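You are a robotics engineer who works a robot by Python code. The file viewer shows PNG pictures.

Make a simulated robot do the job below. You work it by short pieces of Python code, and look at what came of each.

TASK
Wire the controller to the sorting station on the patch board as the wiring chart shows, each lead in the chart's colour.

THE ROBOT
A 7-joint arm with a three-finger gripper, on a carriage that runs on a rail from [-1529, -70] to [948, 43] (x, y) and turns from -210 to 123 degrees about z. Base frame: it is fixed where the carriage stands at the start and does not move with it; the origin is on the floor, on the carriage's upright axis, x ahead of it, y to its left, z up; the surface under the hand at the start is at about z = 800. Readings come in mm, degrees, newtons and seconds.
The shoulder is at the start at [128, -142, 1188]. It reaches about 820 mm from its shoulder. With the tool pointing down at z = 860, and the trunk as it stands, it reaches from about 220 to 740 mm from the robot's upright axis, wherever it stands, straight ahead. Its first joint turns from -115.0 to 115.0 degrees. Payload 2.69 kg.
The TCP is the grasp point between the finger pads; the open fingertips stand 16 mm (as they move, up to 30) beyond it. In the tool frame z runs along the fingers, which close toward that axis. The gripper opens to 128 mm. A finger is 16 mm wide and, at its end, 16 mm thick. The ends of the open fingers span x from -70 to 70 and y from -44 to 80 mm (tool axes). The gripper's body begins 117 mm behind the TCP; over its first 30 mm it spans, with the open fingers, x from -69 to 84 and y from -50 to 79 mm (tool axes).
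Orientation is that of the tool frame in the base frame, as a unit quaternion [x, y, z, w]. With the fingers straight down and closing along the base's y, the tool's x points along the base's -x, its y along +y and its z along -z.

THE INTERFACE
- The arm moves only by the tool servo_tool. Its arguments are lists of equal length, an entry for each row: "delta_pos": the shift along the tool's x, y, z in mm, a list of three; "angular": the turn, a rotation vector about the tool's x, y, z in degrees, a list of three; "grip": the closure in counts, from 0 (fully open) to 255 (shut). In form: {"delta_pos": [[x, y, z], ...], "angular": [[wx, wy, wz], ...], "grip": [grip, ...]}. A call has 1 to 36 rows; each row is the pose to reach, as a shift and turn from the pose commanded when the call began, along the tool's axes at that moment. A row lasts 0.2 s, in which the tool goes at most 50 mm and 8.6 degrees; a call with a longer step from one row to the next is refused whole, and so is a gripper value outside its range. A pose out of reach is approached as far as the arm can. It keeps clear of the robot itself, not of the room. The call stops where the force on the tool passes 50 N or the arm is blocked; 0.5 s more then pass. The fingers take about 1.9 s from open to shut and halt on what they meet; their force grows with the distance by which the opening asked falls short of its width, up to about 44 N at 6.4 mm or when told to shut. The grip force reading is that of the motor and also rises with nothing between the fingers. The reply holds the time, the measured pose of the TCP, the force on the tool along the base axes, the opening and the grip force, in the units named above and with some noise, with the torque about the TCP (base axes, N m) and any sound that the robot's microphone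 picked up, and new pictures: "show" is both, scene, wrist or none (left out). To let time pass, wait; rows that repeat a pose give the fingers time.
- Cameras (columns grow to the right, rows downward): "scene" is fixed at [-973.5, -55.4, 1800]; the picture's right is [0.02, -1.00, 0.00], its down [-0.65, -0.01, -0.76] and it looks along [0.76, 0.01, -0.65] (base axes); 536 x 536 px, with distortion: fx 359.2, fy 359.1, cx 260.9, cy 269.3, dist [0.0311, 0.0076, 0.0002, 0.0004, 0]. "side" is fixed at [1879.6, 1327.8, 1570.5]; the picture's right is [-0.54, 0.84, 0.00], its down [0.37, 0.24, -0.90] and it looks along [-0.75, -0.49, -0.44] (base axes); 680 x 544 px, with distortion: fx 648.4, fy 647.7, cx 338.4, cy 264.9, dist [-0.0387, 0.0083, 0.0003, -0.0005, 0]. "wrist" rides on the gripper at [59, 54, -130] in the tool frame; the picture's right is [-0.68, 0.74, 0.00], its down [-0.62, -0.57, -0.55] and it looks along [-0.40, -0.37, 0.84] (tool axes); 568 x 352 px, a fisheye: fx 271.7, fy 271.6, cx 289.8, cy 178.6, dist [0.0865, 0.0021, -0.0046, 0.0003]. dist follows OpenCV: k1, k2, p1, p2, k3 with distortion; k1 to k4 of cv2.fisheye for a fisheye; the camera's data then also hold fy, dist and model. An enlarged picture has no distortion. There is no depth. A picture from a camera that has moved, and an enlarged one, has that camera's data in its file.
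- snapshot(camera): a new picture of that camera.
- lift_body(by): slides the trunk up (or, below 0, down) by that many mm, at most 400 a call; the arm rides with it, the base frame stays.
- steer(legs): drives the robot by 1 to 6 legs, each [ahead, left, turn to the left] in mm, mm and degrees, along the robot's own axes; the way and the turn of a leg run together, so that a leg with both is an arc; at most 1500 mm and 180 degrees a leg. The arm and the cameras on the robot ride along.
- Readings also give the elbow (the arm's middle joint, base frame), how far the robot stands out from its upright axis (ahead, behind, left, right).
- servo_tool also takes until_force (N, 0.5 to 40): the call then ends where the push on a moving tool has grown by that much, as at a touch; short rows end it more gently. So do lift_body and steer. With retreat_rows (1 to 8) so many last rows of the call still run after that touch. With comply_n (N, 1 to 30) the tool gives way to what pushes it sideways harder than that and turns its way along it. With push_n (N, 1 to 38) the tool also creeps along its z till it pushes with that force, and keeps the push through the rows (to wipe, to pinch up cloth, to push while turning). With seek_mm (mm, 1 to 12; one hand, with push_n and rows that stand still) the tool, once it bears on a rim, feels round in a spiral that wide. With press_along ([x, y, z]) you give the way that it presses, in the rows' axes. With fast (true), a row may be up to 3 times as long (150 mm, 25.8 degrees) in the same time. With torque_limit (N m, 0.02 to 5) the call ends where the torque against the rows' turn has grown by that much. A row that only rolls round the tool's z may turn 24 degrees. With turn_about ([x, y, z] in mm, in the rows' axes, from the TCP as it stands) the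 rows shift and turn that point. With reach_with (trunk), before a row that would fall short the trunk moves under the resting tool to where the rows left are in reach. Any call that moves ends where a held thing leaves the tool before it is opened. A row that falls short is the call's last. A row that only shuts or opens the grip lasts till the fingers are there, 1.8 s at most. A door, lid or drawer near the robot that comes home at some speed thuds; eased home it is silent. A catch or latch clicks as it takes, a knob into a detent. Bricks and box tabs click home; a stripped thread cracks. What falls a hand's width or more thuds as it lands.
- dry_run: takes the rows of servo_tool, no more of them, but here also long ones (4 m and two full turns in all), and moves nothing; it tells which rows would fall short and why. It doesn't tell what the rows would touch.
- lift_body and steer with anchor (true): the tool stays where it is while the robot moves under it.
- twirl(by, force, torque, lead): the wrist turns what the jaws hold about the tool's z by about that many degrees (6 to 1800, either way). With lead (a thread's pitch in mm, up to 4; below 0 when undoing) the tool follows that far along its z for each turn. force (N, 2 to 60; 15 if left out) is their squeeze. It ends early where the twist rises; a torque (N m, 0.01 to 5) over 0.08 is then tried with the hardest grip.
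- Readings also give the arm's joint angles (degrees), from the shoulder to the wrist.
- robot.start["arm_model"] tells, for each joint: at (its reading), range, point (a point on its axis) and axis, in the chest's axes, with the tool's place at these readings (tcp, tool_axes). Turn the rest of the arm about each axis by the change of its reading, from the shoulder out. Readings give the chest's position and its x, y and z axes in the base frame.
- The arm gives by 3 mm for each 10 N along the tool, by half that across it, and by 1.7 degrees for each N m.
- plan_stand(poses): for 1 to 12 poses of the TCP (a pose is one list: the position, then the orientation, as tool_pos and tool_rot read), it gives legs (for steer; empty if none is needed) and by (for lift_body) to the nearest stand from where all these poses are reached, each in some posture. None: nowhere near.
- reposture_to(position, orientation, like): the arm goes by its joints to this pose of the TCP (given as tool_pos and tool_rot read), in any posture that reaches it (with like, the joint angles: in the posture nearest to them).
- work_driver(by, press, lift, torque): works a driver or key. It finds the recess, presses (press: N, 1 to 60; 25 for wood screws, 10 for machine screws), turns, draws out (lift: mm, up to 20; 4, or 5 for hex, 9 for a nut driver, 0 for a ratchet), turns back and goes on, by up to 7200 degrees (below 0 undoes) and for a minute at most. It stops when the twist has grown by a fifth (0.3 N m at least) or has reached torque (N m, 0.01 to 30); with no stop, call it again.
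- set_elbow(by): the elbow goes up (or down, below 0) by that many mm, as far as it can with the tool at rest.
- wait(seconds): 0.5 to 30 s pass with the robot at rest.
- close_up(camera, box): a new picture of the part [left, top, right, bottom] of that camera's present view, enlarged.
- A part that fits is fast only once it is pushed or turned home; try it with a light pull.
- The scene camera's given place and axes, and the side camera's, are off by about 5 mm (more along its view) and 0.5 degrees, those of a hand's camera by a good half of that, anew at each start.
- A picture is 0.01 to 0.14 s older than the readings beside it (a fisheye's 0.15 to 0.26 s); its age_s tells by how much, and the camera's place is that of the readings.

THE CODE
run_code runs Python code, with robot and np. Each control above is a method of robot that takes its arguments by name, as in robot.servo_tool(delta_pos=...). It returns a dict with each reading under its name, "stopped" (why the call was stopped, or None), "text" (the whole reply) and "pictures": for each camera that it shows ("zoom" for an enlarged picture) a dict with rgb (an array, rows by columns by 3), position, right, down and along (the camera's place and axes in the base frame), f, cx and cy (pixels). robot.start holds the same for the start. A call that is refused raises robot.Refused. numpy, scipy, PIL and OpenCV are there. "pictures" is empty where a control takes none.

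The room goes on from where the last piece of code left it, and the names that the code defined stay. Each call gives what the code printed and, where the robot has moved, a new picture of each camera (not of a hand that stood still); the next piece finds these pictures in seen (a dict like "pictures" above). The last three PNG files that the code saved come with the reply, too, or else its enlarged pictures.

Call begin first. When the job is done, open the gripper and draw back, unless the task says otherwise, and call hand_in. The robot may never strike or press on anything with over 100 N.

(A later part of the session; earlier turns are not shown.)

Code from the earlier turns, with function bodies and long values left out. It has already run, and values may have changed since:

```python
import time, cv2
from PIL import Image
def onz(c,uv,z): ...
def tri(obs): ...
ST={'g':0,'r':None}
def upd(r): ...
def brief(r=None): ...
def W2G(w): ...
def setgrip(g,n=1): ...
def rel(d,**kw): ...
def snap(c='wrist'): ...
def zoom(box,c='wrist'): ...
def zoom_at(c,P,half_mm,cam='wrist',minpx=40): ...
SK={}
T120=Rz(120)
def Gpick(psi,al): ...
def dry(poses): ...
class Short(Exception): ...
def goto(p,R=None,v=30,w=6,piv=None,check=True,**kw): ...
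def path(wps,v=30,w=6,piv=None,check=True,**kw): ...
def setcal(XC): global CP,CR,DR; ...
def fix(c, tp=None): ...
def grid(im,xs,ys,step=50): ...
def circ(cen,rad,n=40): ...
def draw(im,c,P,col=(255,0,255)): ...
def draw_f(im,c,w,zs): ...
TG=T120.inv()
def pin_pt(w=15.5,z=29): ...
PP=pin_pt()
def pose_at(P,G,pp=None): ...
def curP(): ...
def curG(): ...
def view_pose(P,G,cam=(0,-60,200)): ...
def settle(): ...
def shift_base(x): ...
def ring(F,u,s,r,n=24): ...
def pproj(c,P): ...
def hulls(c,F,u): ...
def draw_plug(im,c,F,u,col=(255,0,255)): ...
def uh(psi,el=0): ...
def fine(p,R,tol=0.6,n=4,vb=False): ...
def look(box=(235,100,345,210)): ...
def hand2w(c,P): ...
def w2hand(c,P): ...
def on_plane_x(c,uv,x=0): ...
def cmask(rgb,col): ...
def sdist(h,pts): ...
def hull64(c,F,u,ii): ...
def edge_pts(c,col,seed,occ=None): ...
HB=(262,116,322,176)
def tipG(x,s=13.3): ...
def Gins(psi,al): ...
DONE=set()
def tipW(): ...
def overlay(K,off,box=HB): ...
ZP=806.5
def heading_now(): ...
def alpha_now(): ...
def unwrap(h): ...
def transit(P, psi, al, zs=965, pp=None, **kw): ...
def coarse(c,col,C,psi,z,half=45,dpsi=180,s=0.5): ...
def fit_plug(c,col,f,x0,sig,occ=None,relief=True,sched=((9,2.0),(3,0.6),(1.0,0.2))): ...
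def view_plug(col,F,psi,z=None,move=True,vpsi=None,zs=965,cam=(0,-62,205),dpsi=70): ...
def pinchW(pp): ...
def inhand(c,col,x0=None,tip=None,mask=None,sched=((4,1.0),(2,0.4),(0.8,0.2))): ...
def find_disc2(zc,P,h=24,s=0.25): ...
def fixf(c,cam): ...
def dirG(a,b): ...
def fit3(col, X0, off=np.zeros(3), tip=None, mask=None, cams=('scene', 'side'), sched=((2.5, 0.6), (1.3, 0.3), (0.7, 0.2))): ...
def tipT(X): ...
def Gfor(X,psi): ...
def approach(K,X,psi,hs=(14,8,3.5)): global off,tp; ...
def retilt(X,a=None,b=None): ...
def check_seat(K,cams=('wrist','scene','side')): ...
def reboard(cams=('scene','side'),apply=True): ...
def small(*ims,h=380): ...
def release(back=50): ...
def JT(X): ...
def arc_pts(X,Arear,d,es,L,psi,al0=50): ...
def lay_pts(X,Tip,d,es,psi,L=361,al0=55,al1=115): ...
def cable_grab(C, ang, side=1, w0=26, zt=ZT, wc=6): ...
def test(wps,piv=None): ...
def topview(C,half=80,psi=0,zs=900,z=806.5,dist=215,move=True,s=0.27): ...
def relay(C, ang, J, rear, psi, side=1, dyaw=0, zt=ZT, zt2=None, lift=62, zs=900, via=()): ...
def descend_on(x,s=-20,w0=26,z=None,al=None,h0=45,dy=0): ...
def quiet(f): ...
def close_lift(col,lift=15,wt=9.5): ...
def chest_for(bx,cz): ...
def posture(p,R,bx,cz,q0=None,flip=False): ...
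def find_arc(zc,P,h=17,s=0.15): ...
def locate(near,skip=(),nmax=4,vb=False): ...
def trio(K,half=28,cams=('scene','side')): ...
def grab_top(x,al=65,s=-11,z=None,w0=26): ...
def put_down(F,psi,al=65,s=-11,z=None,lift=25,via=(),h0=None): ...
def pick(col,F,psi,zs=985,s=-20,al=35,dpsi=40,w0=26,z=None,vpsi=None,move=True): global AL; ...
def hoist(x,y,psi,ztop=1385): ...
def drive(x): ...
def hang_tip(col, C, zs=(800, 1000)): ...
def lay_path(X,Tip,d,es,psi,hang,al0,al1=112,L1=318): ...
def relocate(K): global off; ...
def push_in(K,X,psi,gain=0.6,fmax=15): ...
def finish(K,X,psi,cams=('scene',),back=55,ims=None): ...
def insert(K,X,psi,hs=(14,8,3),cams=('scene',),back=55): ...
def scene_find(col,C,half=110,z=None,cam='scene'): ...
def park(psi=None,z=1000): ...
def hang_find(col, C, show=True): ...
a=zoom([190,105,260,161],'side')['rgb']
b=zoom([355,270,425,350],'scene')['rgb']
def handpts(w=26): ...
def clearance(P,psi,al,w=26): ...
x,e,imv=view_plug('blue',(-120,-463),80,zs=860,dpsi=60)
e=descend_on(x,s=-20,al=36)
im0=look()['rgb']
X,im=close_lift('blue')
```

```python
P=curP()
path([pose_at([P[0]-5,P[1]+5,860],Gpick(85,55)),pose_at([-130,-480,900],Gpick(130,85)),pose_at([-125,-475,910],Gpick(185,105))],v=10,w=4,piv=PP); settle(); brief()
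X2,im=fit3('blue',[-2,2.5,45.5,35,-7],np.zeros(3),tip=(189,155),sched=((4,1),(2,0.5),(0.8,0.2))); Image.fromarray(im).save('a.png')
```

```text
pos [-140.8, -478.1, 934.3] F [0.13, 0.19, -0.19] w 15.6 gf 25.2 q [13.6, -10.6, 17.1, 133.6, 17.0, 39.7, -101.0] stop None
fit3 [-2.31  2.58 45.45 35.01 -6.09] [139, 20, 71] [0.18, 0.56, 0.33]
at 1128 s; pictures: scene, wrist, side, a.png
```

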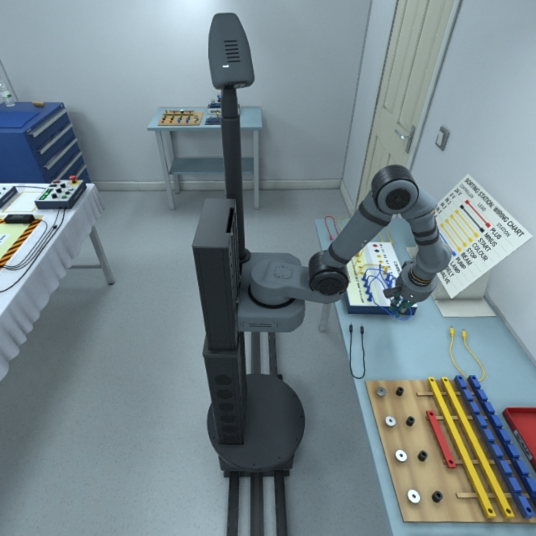

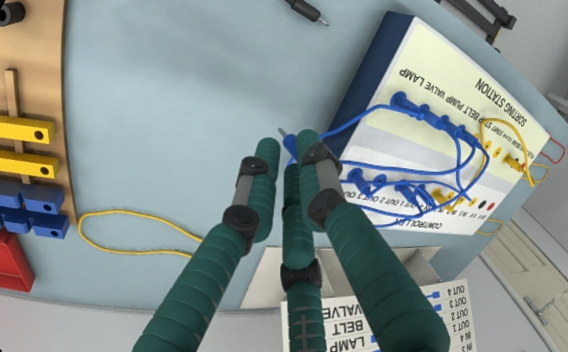

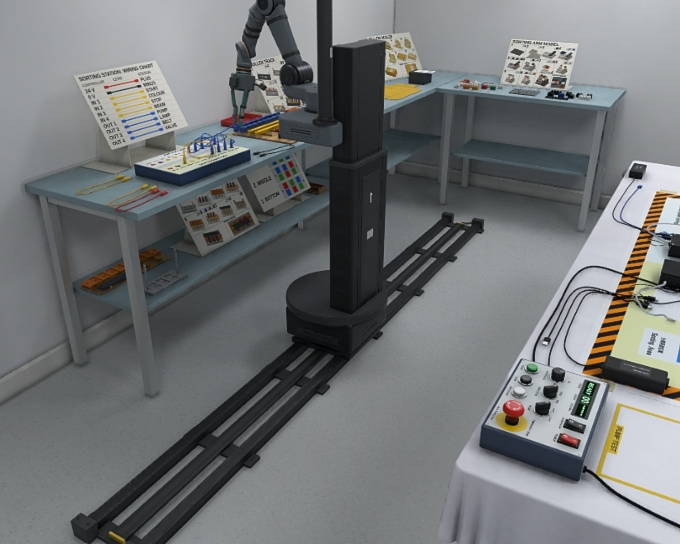

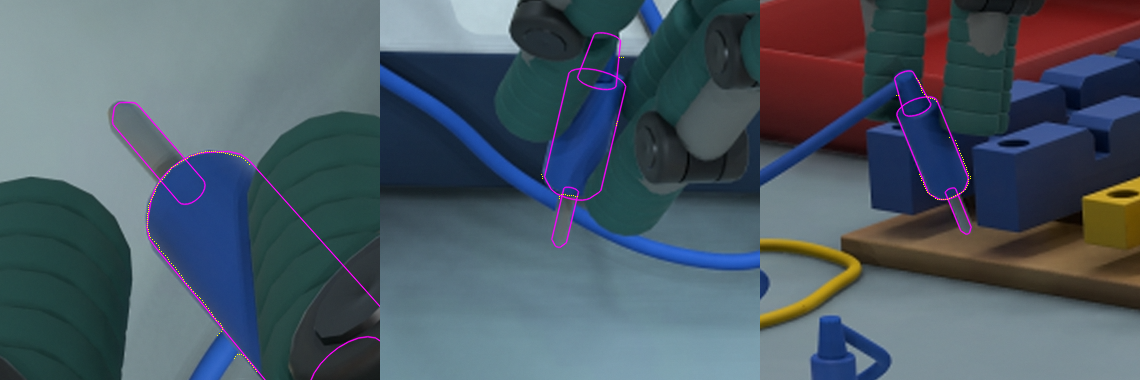

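```python
X=X2; K='OUT3'; PSI=248; tp=tipT(X)
shift_base(-200)
wp=[pose_at([-110,-470,985],Gpick(200,105)),pose_at([0,-480,1000],Gpick(230,112)),pose_at(SK[K]+[0,-10,80],Gfor(X,PSI),tp),pose_at(SK[K]+[0,-10,62],Gfor(X,PSI),tp)]
print(test(wp,PP)); path(wp,v=10,w=4,piv=PP); settle(); brief()
off,n=locate(K,vb=True)
c=fix(snap()); z=fix(zoom_at(c,SK[K]+[0,0,15],65))
Image.fromarray(small(z['rgb'],zoom([365,262,420,317],'scene')['rgb'],zoom([180,120,240,168],'side')['rgb'],h=480)).save('a.png')
```

```text
base [-196.2, -8.3, -89.9] None
('every row is in reach', [2.0, -17.0, 54.0, 63.0, -10.0, 109.0, -156.0])
pos [1.6, -544.5, 962.2] F [0.17, 0.07, -0.03] w 15.6 gf 25.6 q [2.3, -17.2, 53.7, 63.7, -10.1, 108.1, -155.8] stop None
loc [('OUT3', 0.9, np.float64(9.51)), ('OUT4', 0.5, np.float64(9.64)), ('OUT2', 0.6, np.float64(9.55)), ('VALVE', 0.7, np.float64(9.49))] [-0.61  0.67 -1.26] res 0.1
at 1137 s; pictures: scene, wrist, side, a.png
```

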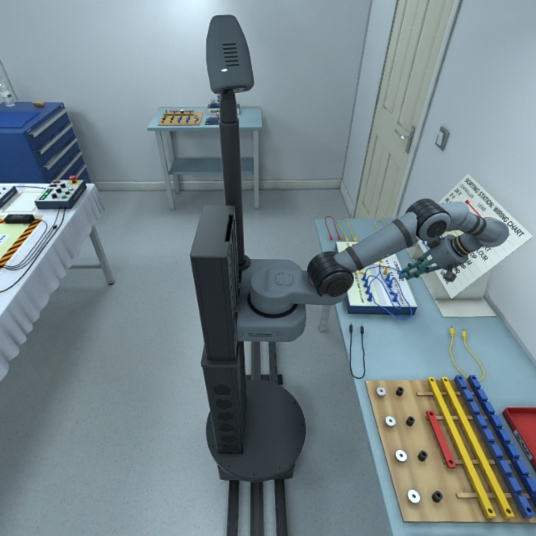

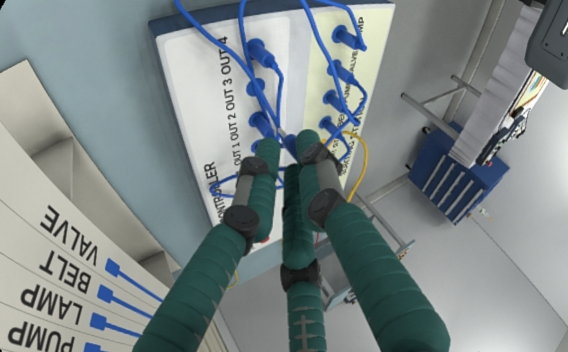

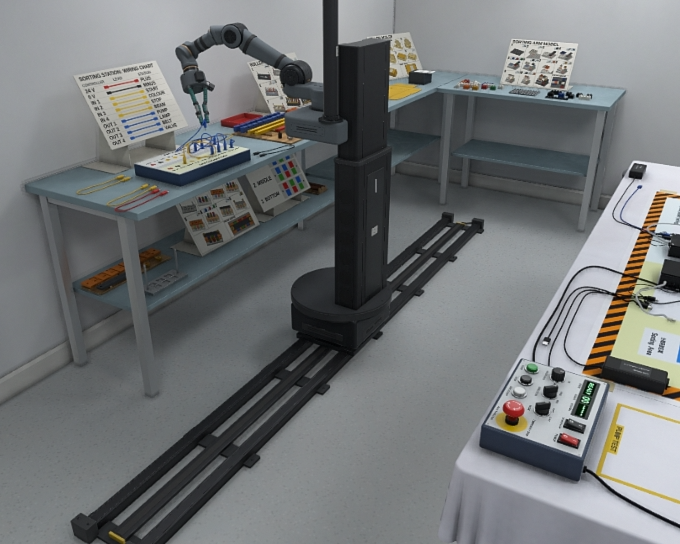

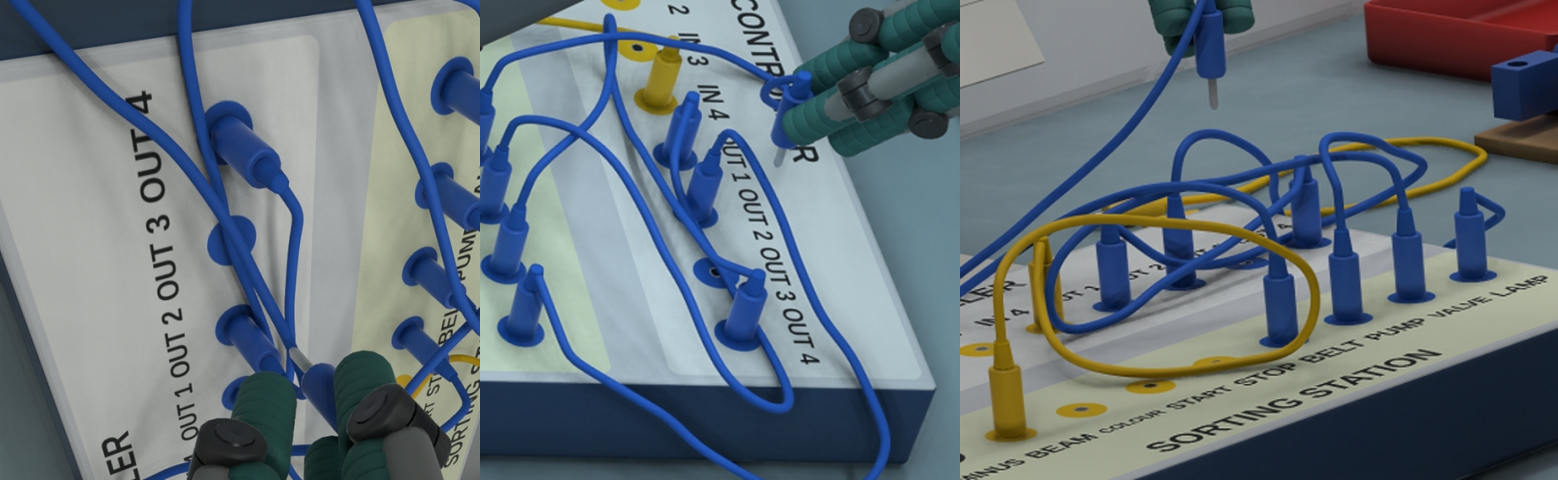

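```python
G=Gfor(X,PSI)
def tip_to(d,v=5,**kw):
    r=goto(*pose_at(SK[K]+off+np.array(d,float),G,tp),v=v,**kw); settle(); return tipW()-SK[K]-off
for d in ([0,-34,20],[0,-34,2],[2,17,2]): print(clearance(SK[K]+d+np.array([0,0,34.]),PSI,125,w=16))
print(tip_to([0,-34,55])); print(tip_to([0,-34,20],until_force=4)); print(relocate(K)); print(tip_to([0,-32,8],until_force=4)); print(relocate(K))
e=tipW()-SK[K]-off; rel([0,8,2-e[2]],v=2,until_force=4); settle(); print(relocate(K),ST['r']['mean force'])
Image.fromarray(small(look((225,85,345,205))['rgb'],zoom([372,270,412,310],'scene')['rgb'],zoom([188,128,228,160],'side')['rgb'],h=450)).save('a.png')
```

```text
{'board': 36.5, 'plug': (30.2, 'OUT4'), 'chart': 48.1}
{'board': 18.5, 'plug': (24.2, 'OUT4'), 'chart': 38.7}
{'board': 18.5, 'plug': (11.1, 'OUT2'), 'chart': 82.3}
[ -0.19 -33.86  57.54]
[  0.31 -33.36  19.14]
(array([  0.38, -32.11,  18.65]), 4)
[  0.52 -30.7    8.02]
(array([  0.5 , -32.04,   7.5 ]), 4)
(array([ -0.1 , -24.88,   3.17]), 4) [-0.06, 0.34, 0.07]
at 1145 s; pictures: scene, wrist, side, a.png
```

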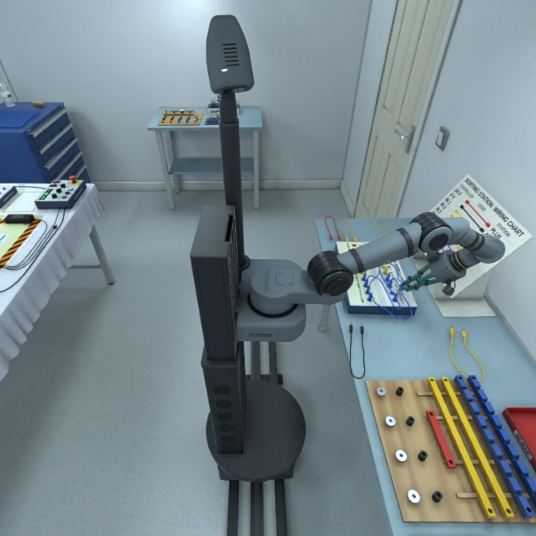

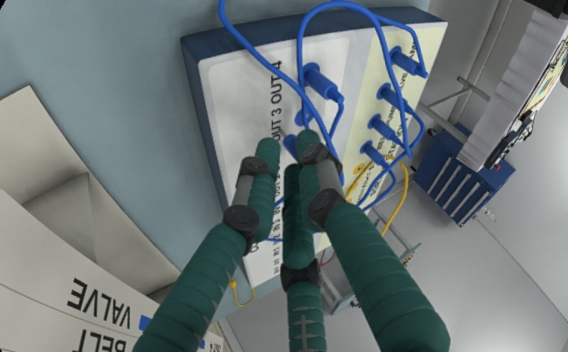

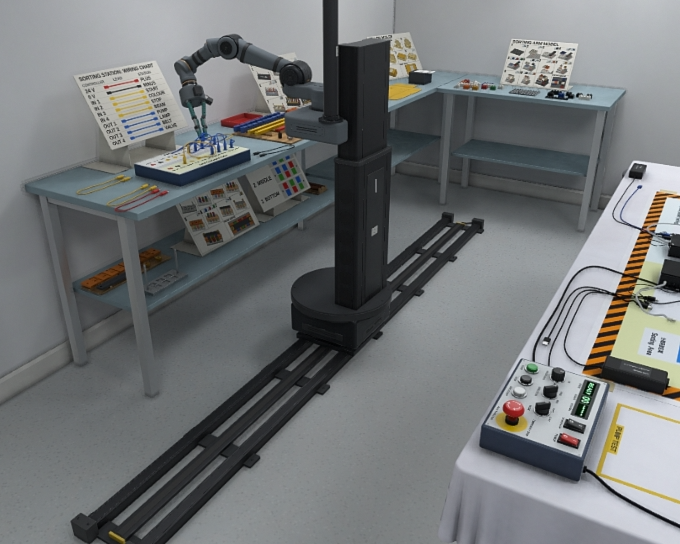

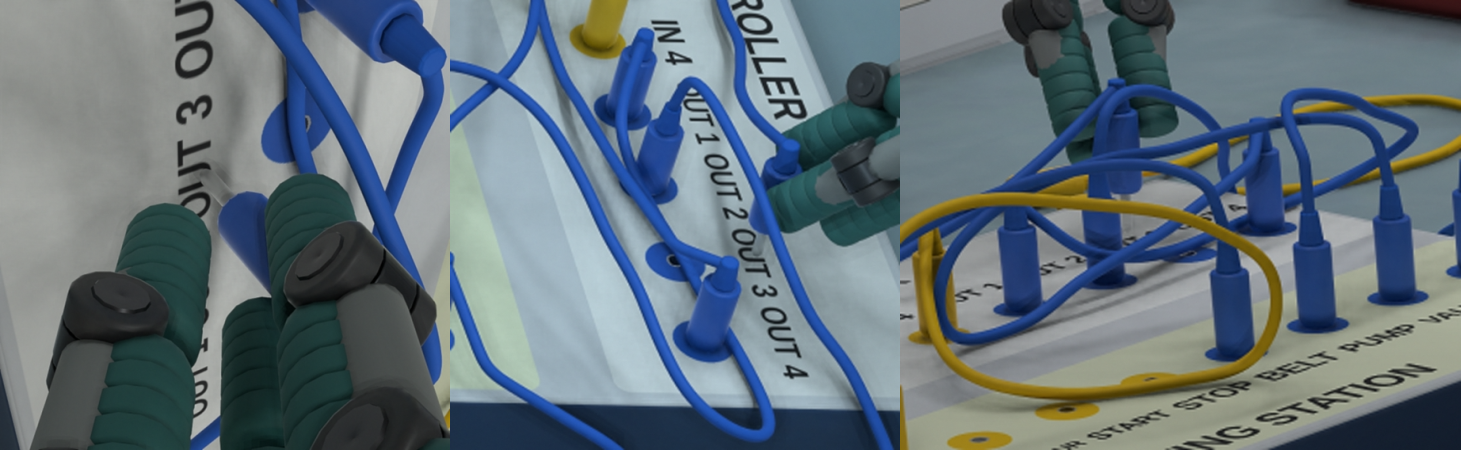

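```python
print(tip_to([0,-10,2],v=2,until_force=4)); print(tip_to([1,16,2.2],v=2,until_force=4)); print(relocate(K),ST['r']['mean force'])
a=small(look((225,85,345,205))['rgb'],zoom([372,270,412,310],'scene')['rgb'],h=380)
upd(robot.wait(seconds=2))
print(tip_to([0,0,3],v=2,until_force=4)); print(relocate(K),ST['r']['mean force'])
Image.fromarray(np.vstack([np.hstack([a,np.zeros((380,380,3),np.uint8)]),trio(K)])).save('a.png')
```

```text
[-0.93 -9.56  3.47]
[ 0.07 14.91  0.44]
(array([ 0.45, 14.31,  0.08]), 4) [0.35, -1.05, 0.83]
[1.6  2.23 2.52]
(array([1.43, 1.35, 2.98]), 4) [-0.14, -0.12, -0.08]
at 1156 s; pictures: scene, wrist, side, a.png
```

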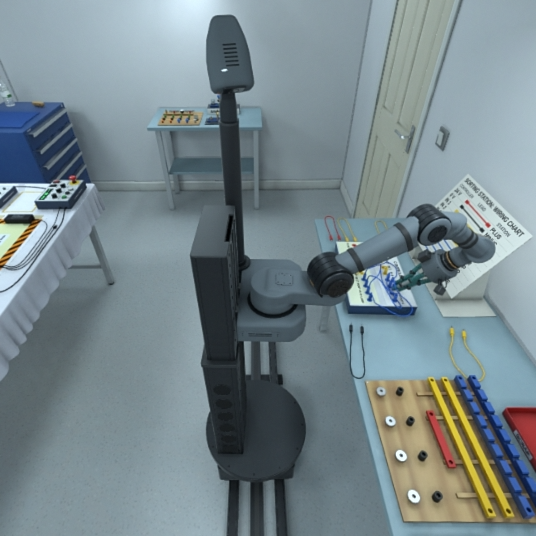

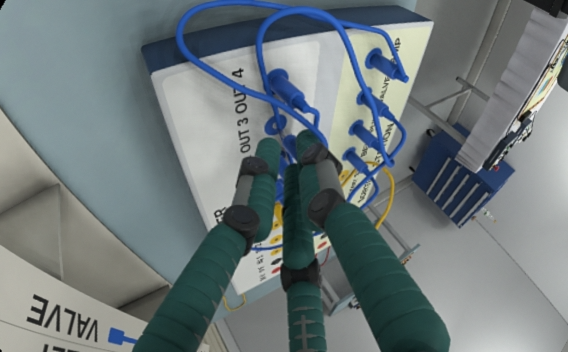

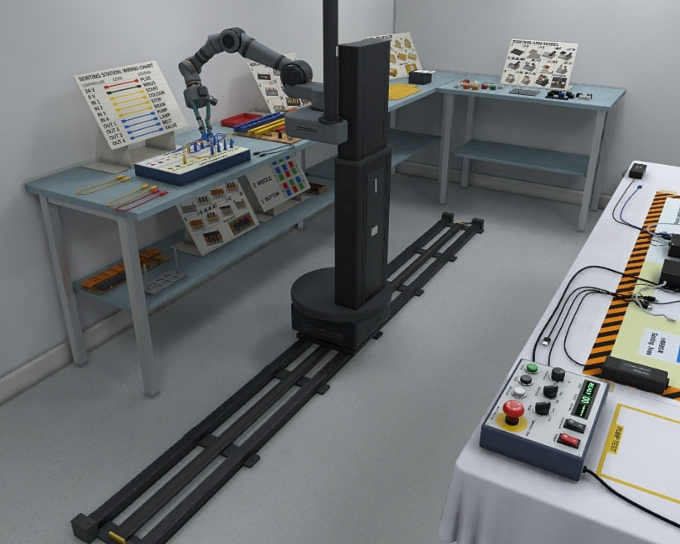

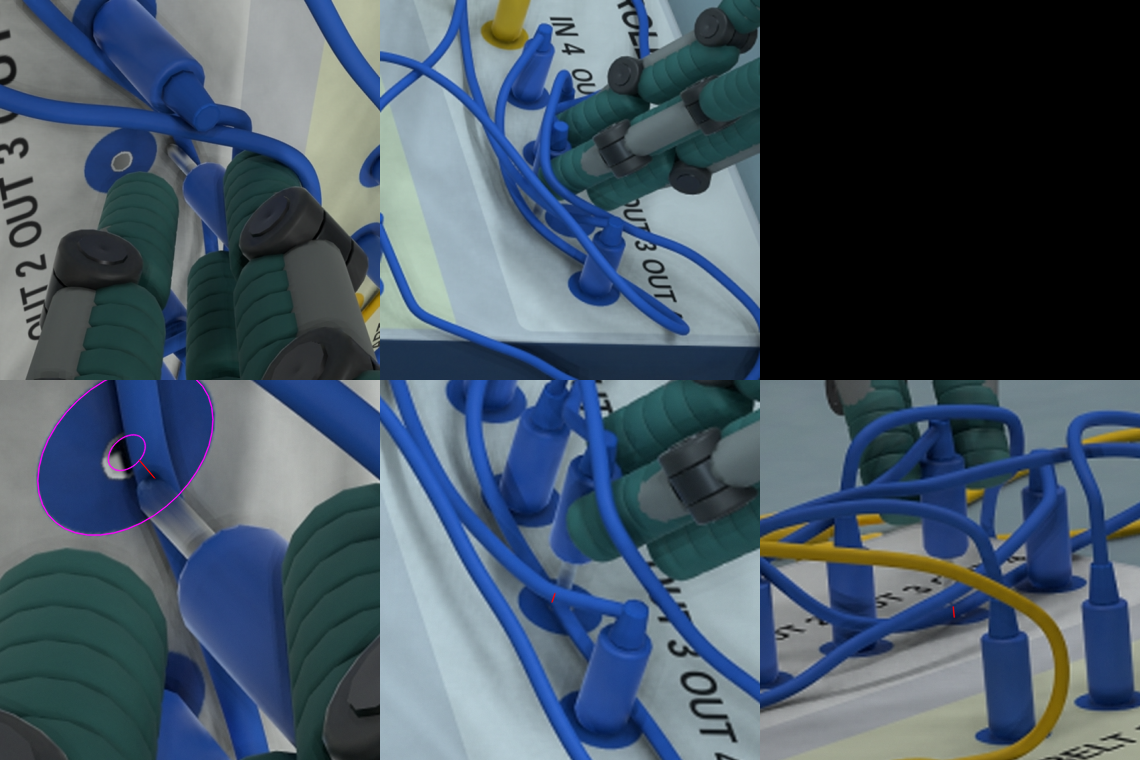

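```python
print(tip_to([0,-9,3.5],v=2)); print(relocate(K)); 
e=tipW()-SK[K]-off; quiet(lambda:rel([-e[0]*0.7,1,-e[2]-3],v=0.7,until_force=2)); settle(); e,n=relocate(K); print('down',e,ST['r']['mean force'])
for i in range(6):
    if e[1]>-0.7 or e[2]<-1: break
    rel([-e[0]*0.6,min(3,-e[1]*0.8),np.clip(0.5-e[2],-0.7,0.5)*0.6],v=1); settle(); e,n=relocate(K); print(e,ST['r']['mean force'])
Image.fromarray(trio(K)).save('a.png')
```

```text
[ -0.44 -10.92   3.8 ]
(array([-0.17, -9.68,  3.46]), 4)
down [-0.5  -9.07 -0.32] [-0.37, 0.08, -0.14]
[-0.32 -6.82  1.73] [0.23, 0.13, -0.2]
[ 0.82 -3.2   0.88] [0.1, -0.25, -0.19]
[-0.47 -0.66  0.64] [0.28, -0.31, -0.12]
at 1165 s; pictures: scene, wrist, side, a.png
```

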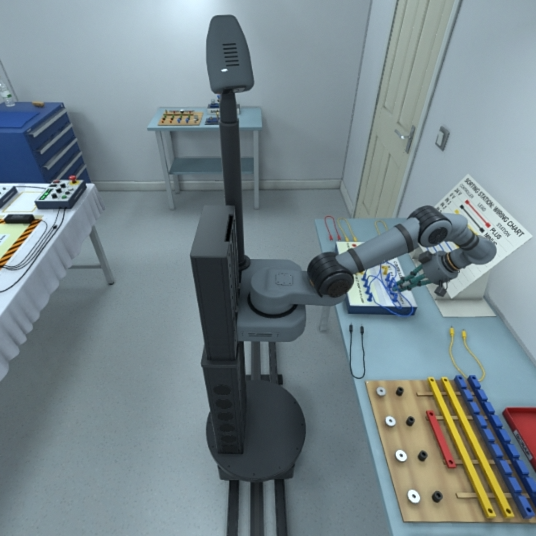

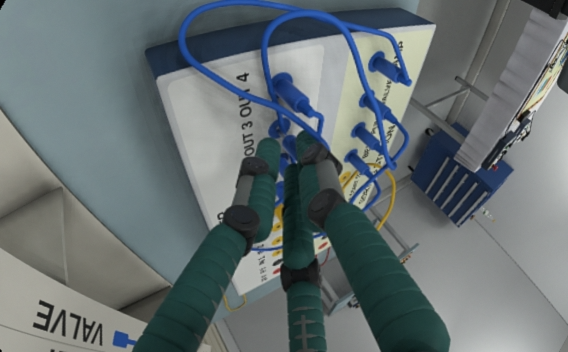

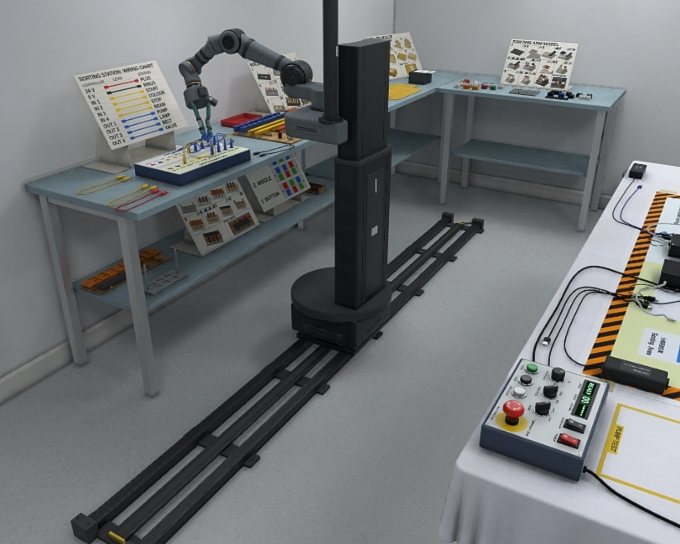

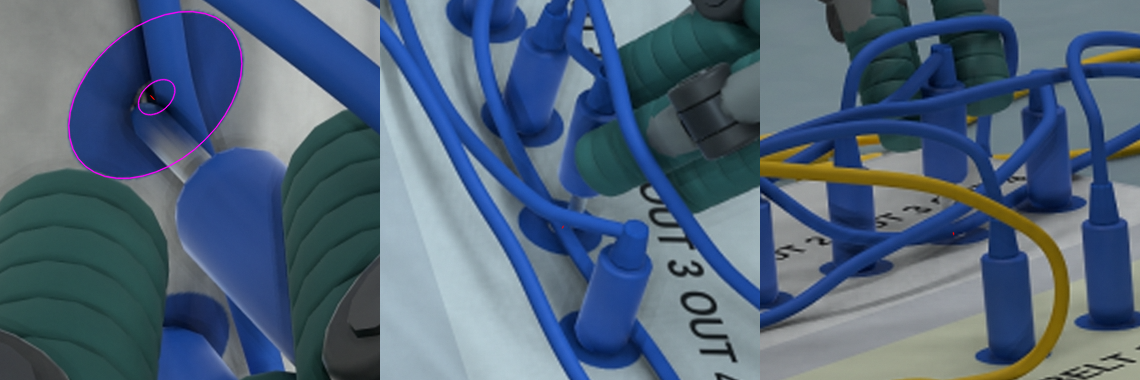

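```python
zf=look(HB); im=zf['rgb'].copy(); Gc=curG(); draw_plug(im,zf,ST['p']+Gc.apply(X[:3]),Gc.apply(dirG(X[3],X[4])))
im=cv2.resize(im[90:320,110:340],None,fx=3,fy=3,interpolation=cv2.INTER_CUBIC); Image.fromarray(im).save('a.png')
```

```text
at 1165 s; pictures: a.png
```

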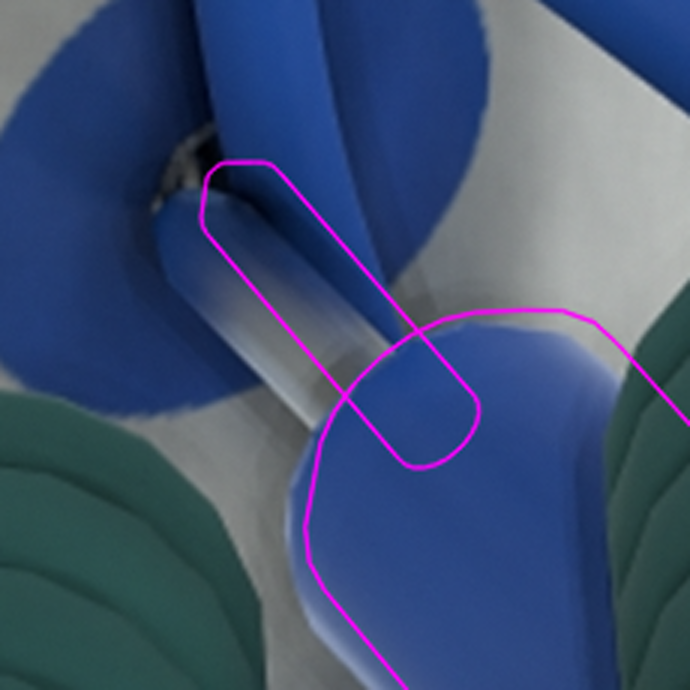

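```python
def retip(X,zf,uv):
    Gc=zf['tR']*TG; u=dirG(X[3],X[4]); T0=zf['tp']+Gc.apply(X[:3]+12.3*u); T1=w2hand(zf,onz(zf,uv,T0[2])); Pn=X[:3]-20*u
    u1=(T1-Pn)/np.linalg.norm(T1-Pn); X1=np.r_[T1-12.3*u1,np.degrees(np.arctan2(u1[1],u1[2])),np.degrees(np.arcsin(u1[0]))]; print('retip',X1); return X1
X=retip(X,zf,(177,166)); tp=tipT(X); e,n=relocate(K); print(e)
for i in range(5):
    if np.hypot(e[0],e[1])<0.6 or e[2]<-1: break
    rel([-e[0]*0.7,-e[1]*0.7,np.clip(0.6-e[2],-0.7,0.7)*0.6],v=1); settle(); e,n=relocate(K); print(e,ST['r']['mean force'])
im1=trio(K)
quiet(lambda:rel([0,0,-e[2]-5],v=0.8,until_force=5)); settle(); e,n=relocate(K); print('entry',e,ST['r']['mean force'])
Image.fromarray(np.vstack([im1,trio(K)])).save('a.png')
```

```text
retip [-1.5   3.09 45.21 36.58 -3.75]
[ 0.44 -2.02  0.65]
[ 1.62 -1.13  0.35] [0.4, 0.11, 0.04]
[ 0.52 -1.21  0.5 ] [-0.32, -0.03, -0.21]
[-0.47 -0.16  0.35] [0.42, -0.33, -0.12]
entry [-0.69  0.88 -4.59] [0.4, 0.03, 3.36]
at 1170 s; pictures: scene, wrist, side, a.png
```

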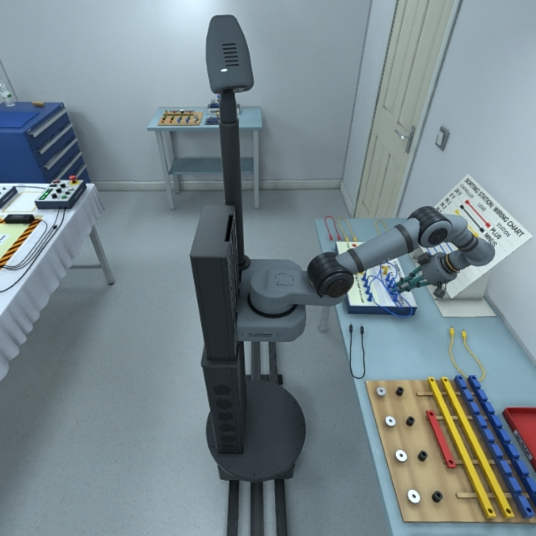

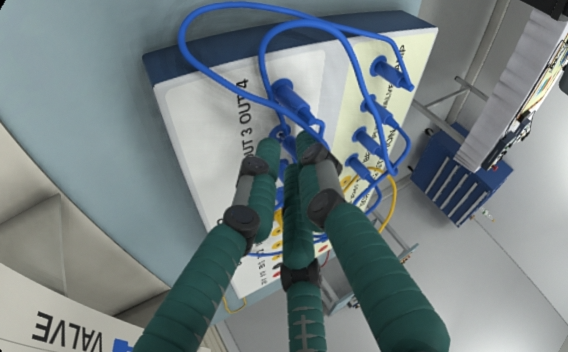

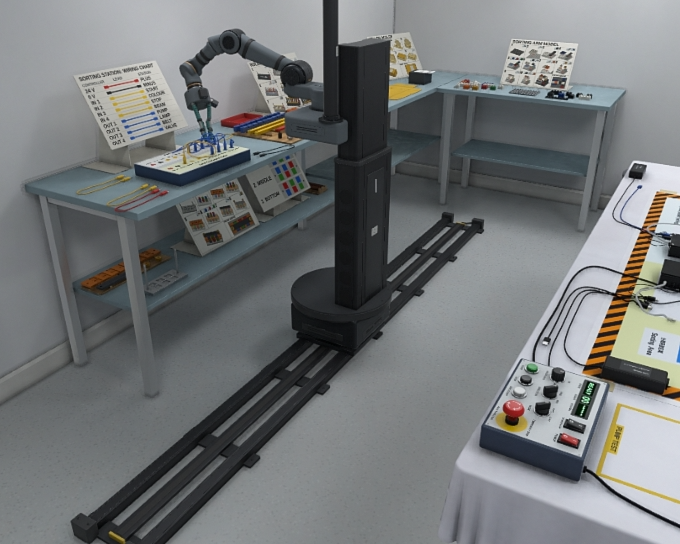

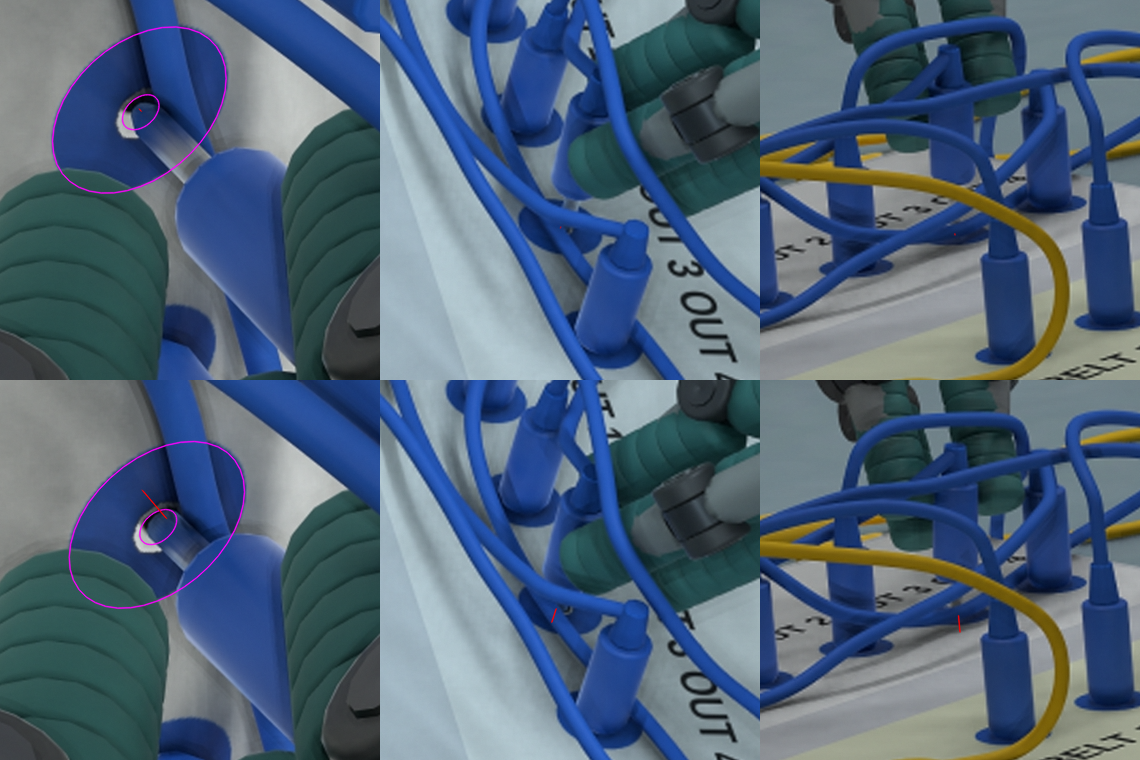

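```python
r=quiet(lambda:rel([0.3,-0.4,-14],v=0.7,until_force=9.5)); settle(); e,n=relocate(K); print(e,bool(r['stopped']),ST['r']['mean force'],ST['r']['grip_width'])
Image.fromarray(trio(K)).save('a.png')
```

```text
[-0.24 -0.51 -8.6 ] True [-0.25, -0.28, 0.04] 15.2
at 1175 s; pictures: scene, wrist, side, a.png
```

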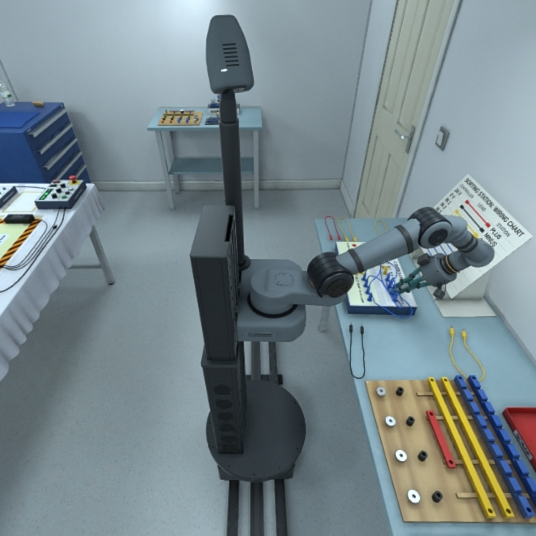

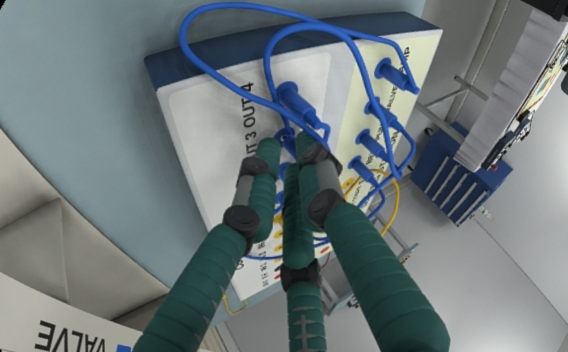

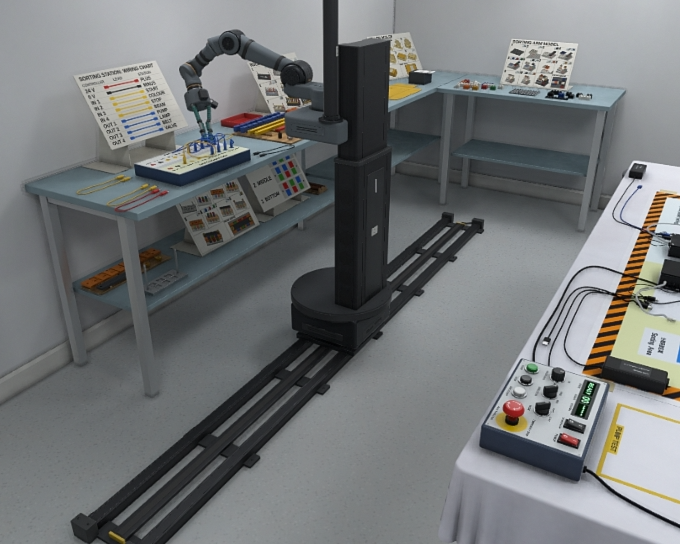

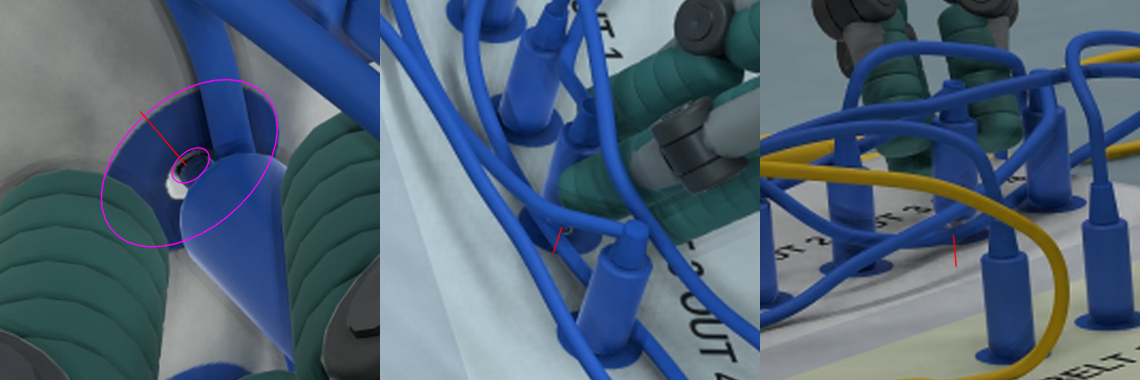

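```python
z0=ST['p'][2]
for i in range(4):
    rel([0,0,1.2],v=0.6); settle(); print(ST['p'][2]-z0,ST['r']['mean force'])
    if ST['p'][2]-z0>0.5: break
print(relocate(K))
release(back=40); DONE.add(K); im1=check_seat(K)
rel([0,20,40],v=10); park(150)
p,R=view_pose([-35,-505,865],Gpick(100,85),(0,-70,215)); transit(p+R.apply(PP),100,85,zs=1000); settle(); brief()
c=fix(snap()); zw=fix(zoom_at(c,[-35,-505,865],75)); zs=fixf(zoom([365,272,420,327],'scene'),'scene')
Image.fromarray(np.hstack([zw['rgb'][:536],zs['rgb']])).save('a.png'); Image.fromarray(im1).save('b.png')
```

```text
0.09999999999990905 [-0.23, 0.56, -3.14]
0.1999999999999318 [-0.25, -1.25, -5.79]
2.599999999999909 [-0.66, -1.36, -3.73]
(array([-0.21,  0.56, -7.11]), 4)
pos [-55.2, -522.6, 952.2] F [-0.45, 0.08, -0.07] w 26.8 gf 0.0 q [-15.5, -2.3, 25.3, 109.8, -15.1, 58.3, 21.7] stop None
at 1195 s; pictures: scene, wrist, side, a.png, b.png
```

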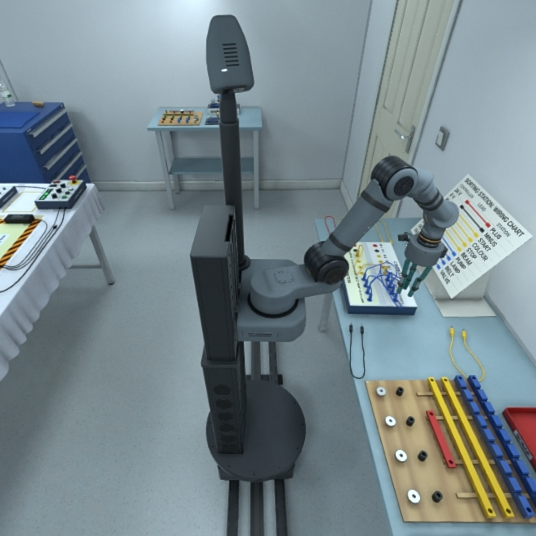

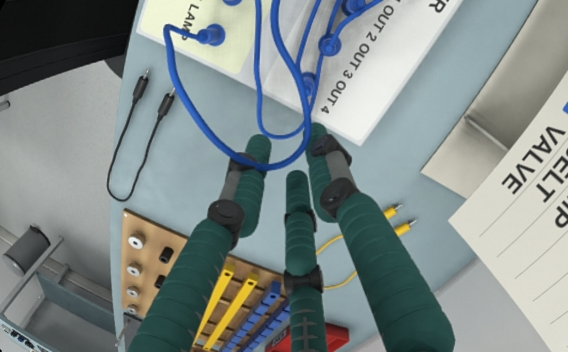

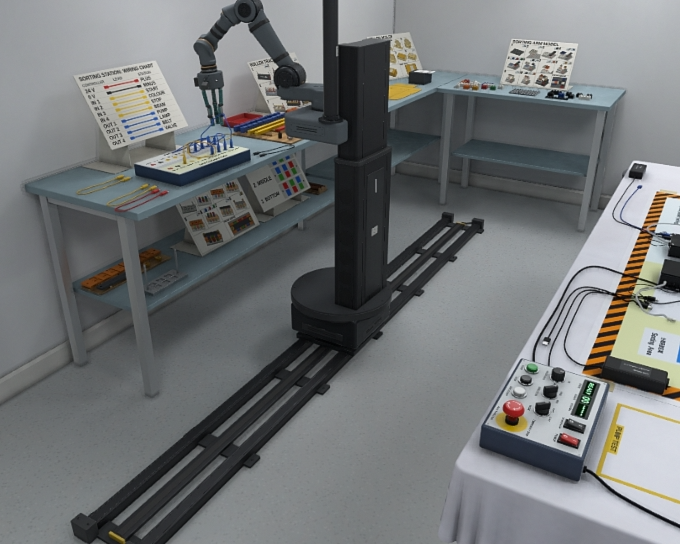

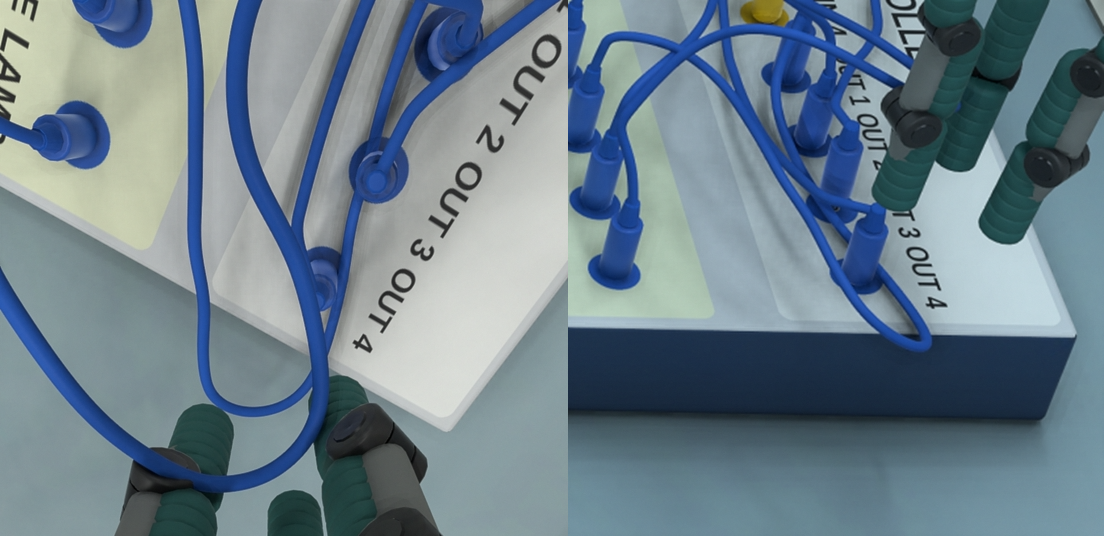

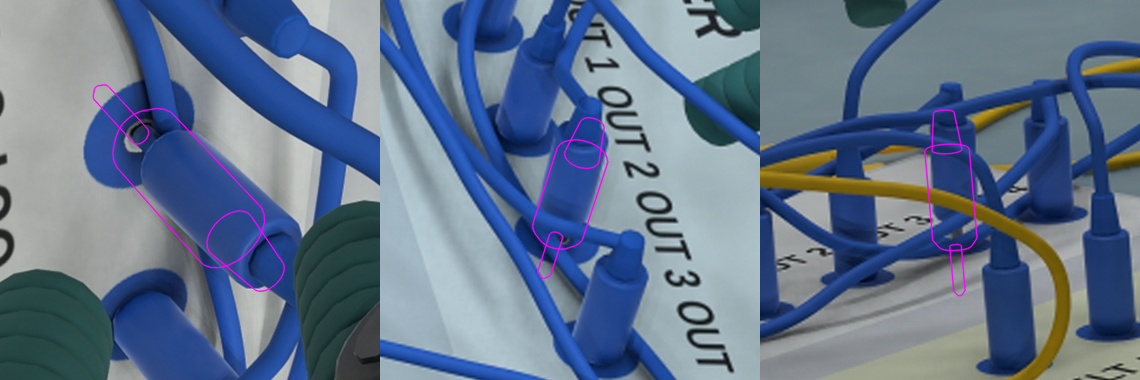

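```python
rel([-75,0,-10],v=5,until_force=3); settle(); brief()
Image.fromarray(small(zoom([355,255,435,335],'scene')['rgb'],zoom([175,100,255,164],'side')['rgb'],h=480)).save('a.png')
```

```text
pos [-131.8, -524.8, 938.2] F [0.07, -0.09, -0.06] w 26.8 gf 0.1 q [-8.6, 0.2, 24.4, 115.5, -14.5, 52.6, 14.8] stop None
at 1199 s; pictures: scene, wrist, side, a.png
```

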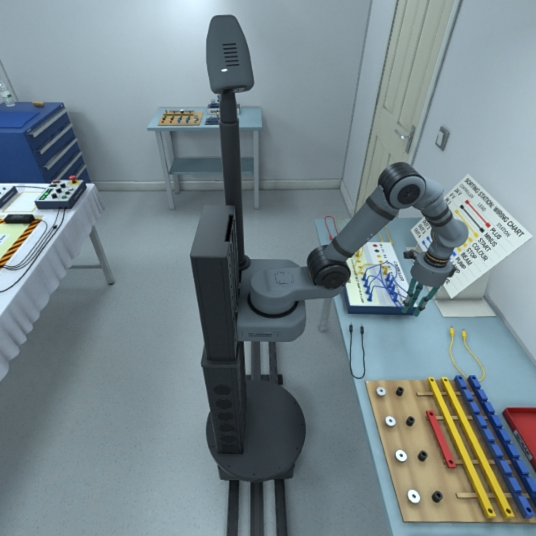

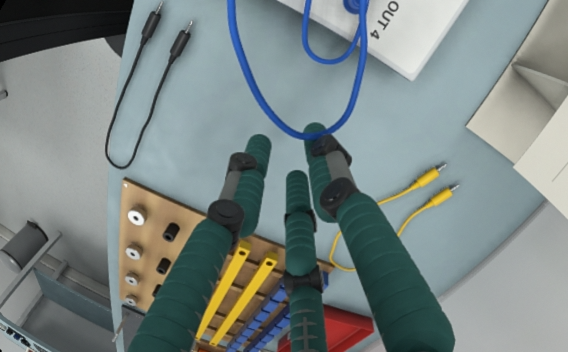

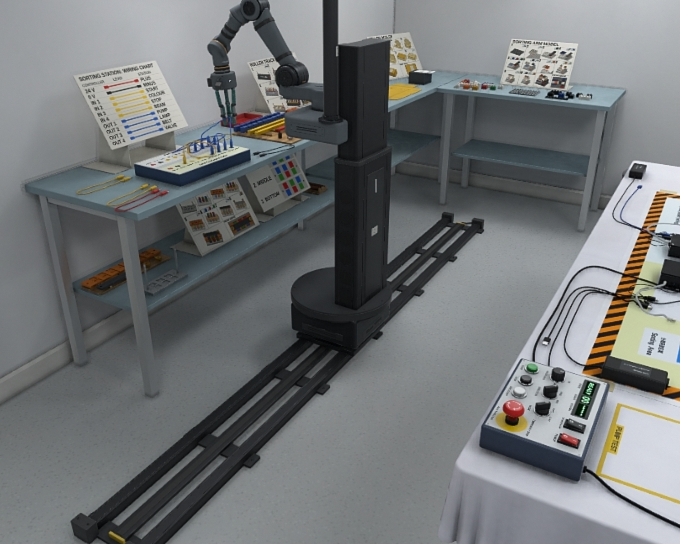

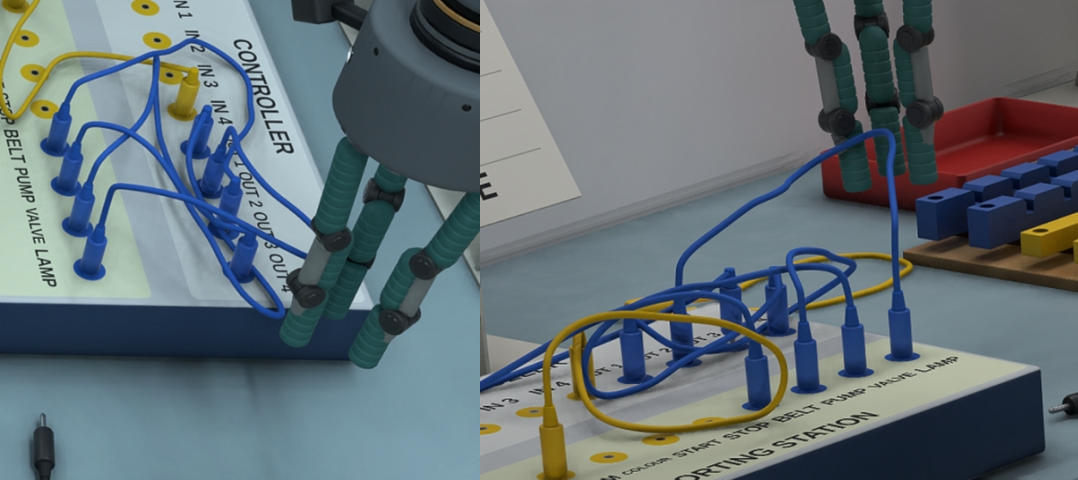

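```python
def match_curve(cA,ptsA,cB,polyB):
    B=np.array(polyB,float); Bs=np.vstack([np.linspace(B[i],B[i+1],20) for i in range(len(B)-1)]); out=[]
    for a in ptsA:
        r=[tri([(cA,a),(cB,b)]) for b in Bs]; k=int(np.argmin([x[1][0] for x in r])); out.append(r[k][0]); print(a,r[k][0],r[k][1][0],k)
    return np.array(out)
cur=match_curve(zw,[(203,350),(208,392),(230,408),(255,412),(285,403),(310,382),(335,340)],zs,[(255,250),(275,290),(295,318),(320,338),(345,347),(358,340),(357,322),(345,302),(320,275),(300,255)])
```

```text
(203, 350) [ -54.21 -488.19  886.87] 0.08 6
(208, 392) [ -69.83 -495.77  879.14] 0.07 33
(230, 408) [ -65.05 -504.12  893.04] 0.03 162
(255, 412) [ -73.92 -514.35  866.18] 0.06 71
(285, 403) [ -67.9  -523.23  859.61] 0.01 88
(310, 382) [ -55.39 -527.04  861.52] 0.0 126
(335, 340) [ -44.66 -531.04  834.91] 0.06 74
at 1199 s; pictures: none, as the robot has not moved
```

```python
brief()
cs=fixf(snap('scene'),'scene'); zs_=fixf(zoom_at(cs,[60,-500,850],220,'scene'),'scene')
cd=fixf(snap('side'),'side'); zd=fixf(zoom_at(cd,[130,-500,850],260,'side'),'side')
cw=fix(snap())
Image.fromarray(zs_['rgb']).save('a.png'); Image.fromarray(zd['rgb']).save('b.png'); Image.fromarray(cv2.resize(cw['rgb'],None,fx=2,fy=2,interpolation=cv2.INTER_CUBIC)).save('c.png')
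```

```text
pos [-131.8, -524.8, 938.2] F [0.07, -0.09, -0.06] w 26.8 gf 0.1 q [-8.6, 0.2, 24.4, 115.5, -14.5, 52.6, 14.8] stop None
at 1199 s; pictures: a.png, b.png, c.png
```

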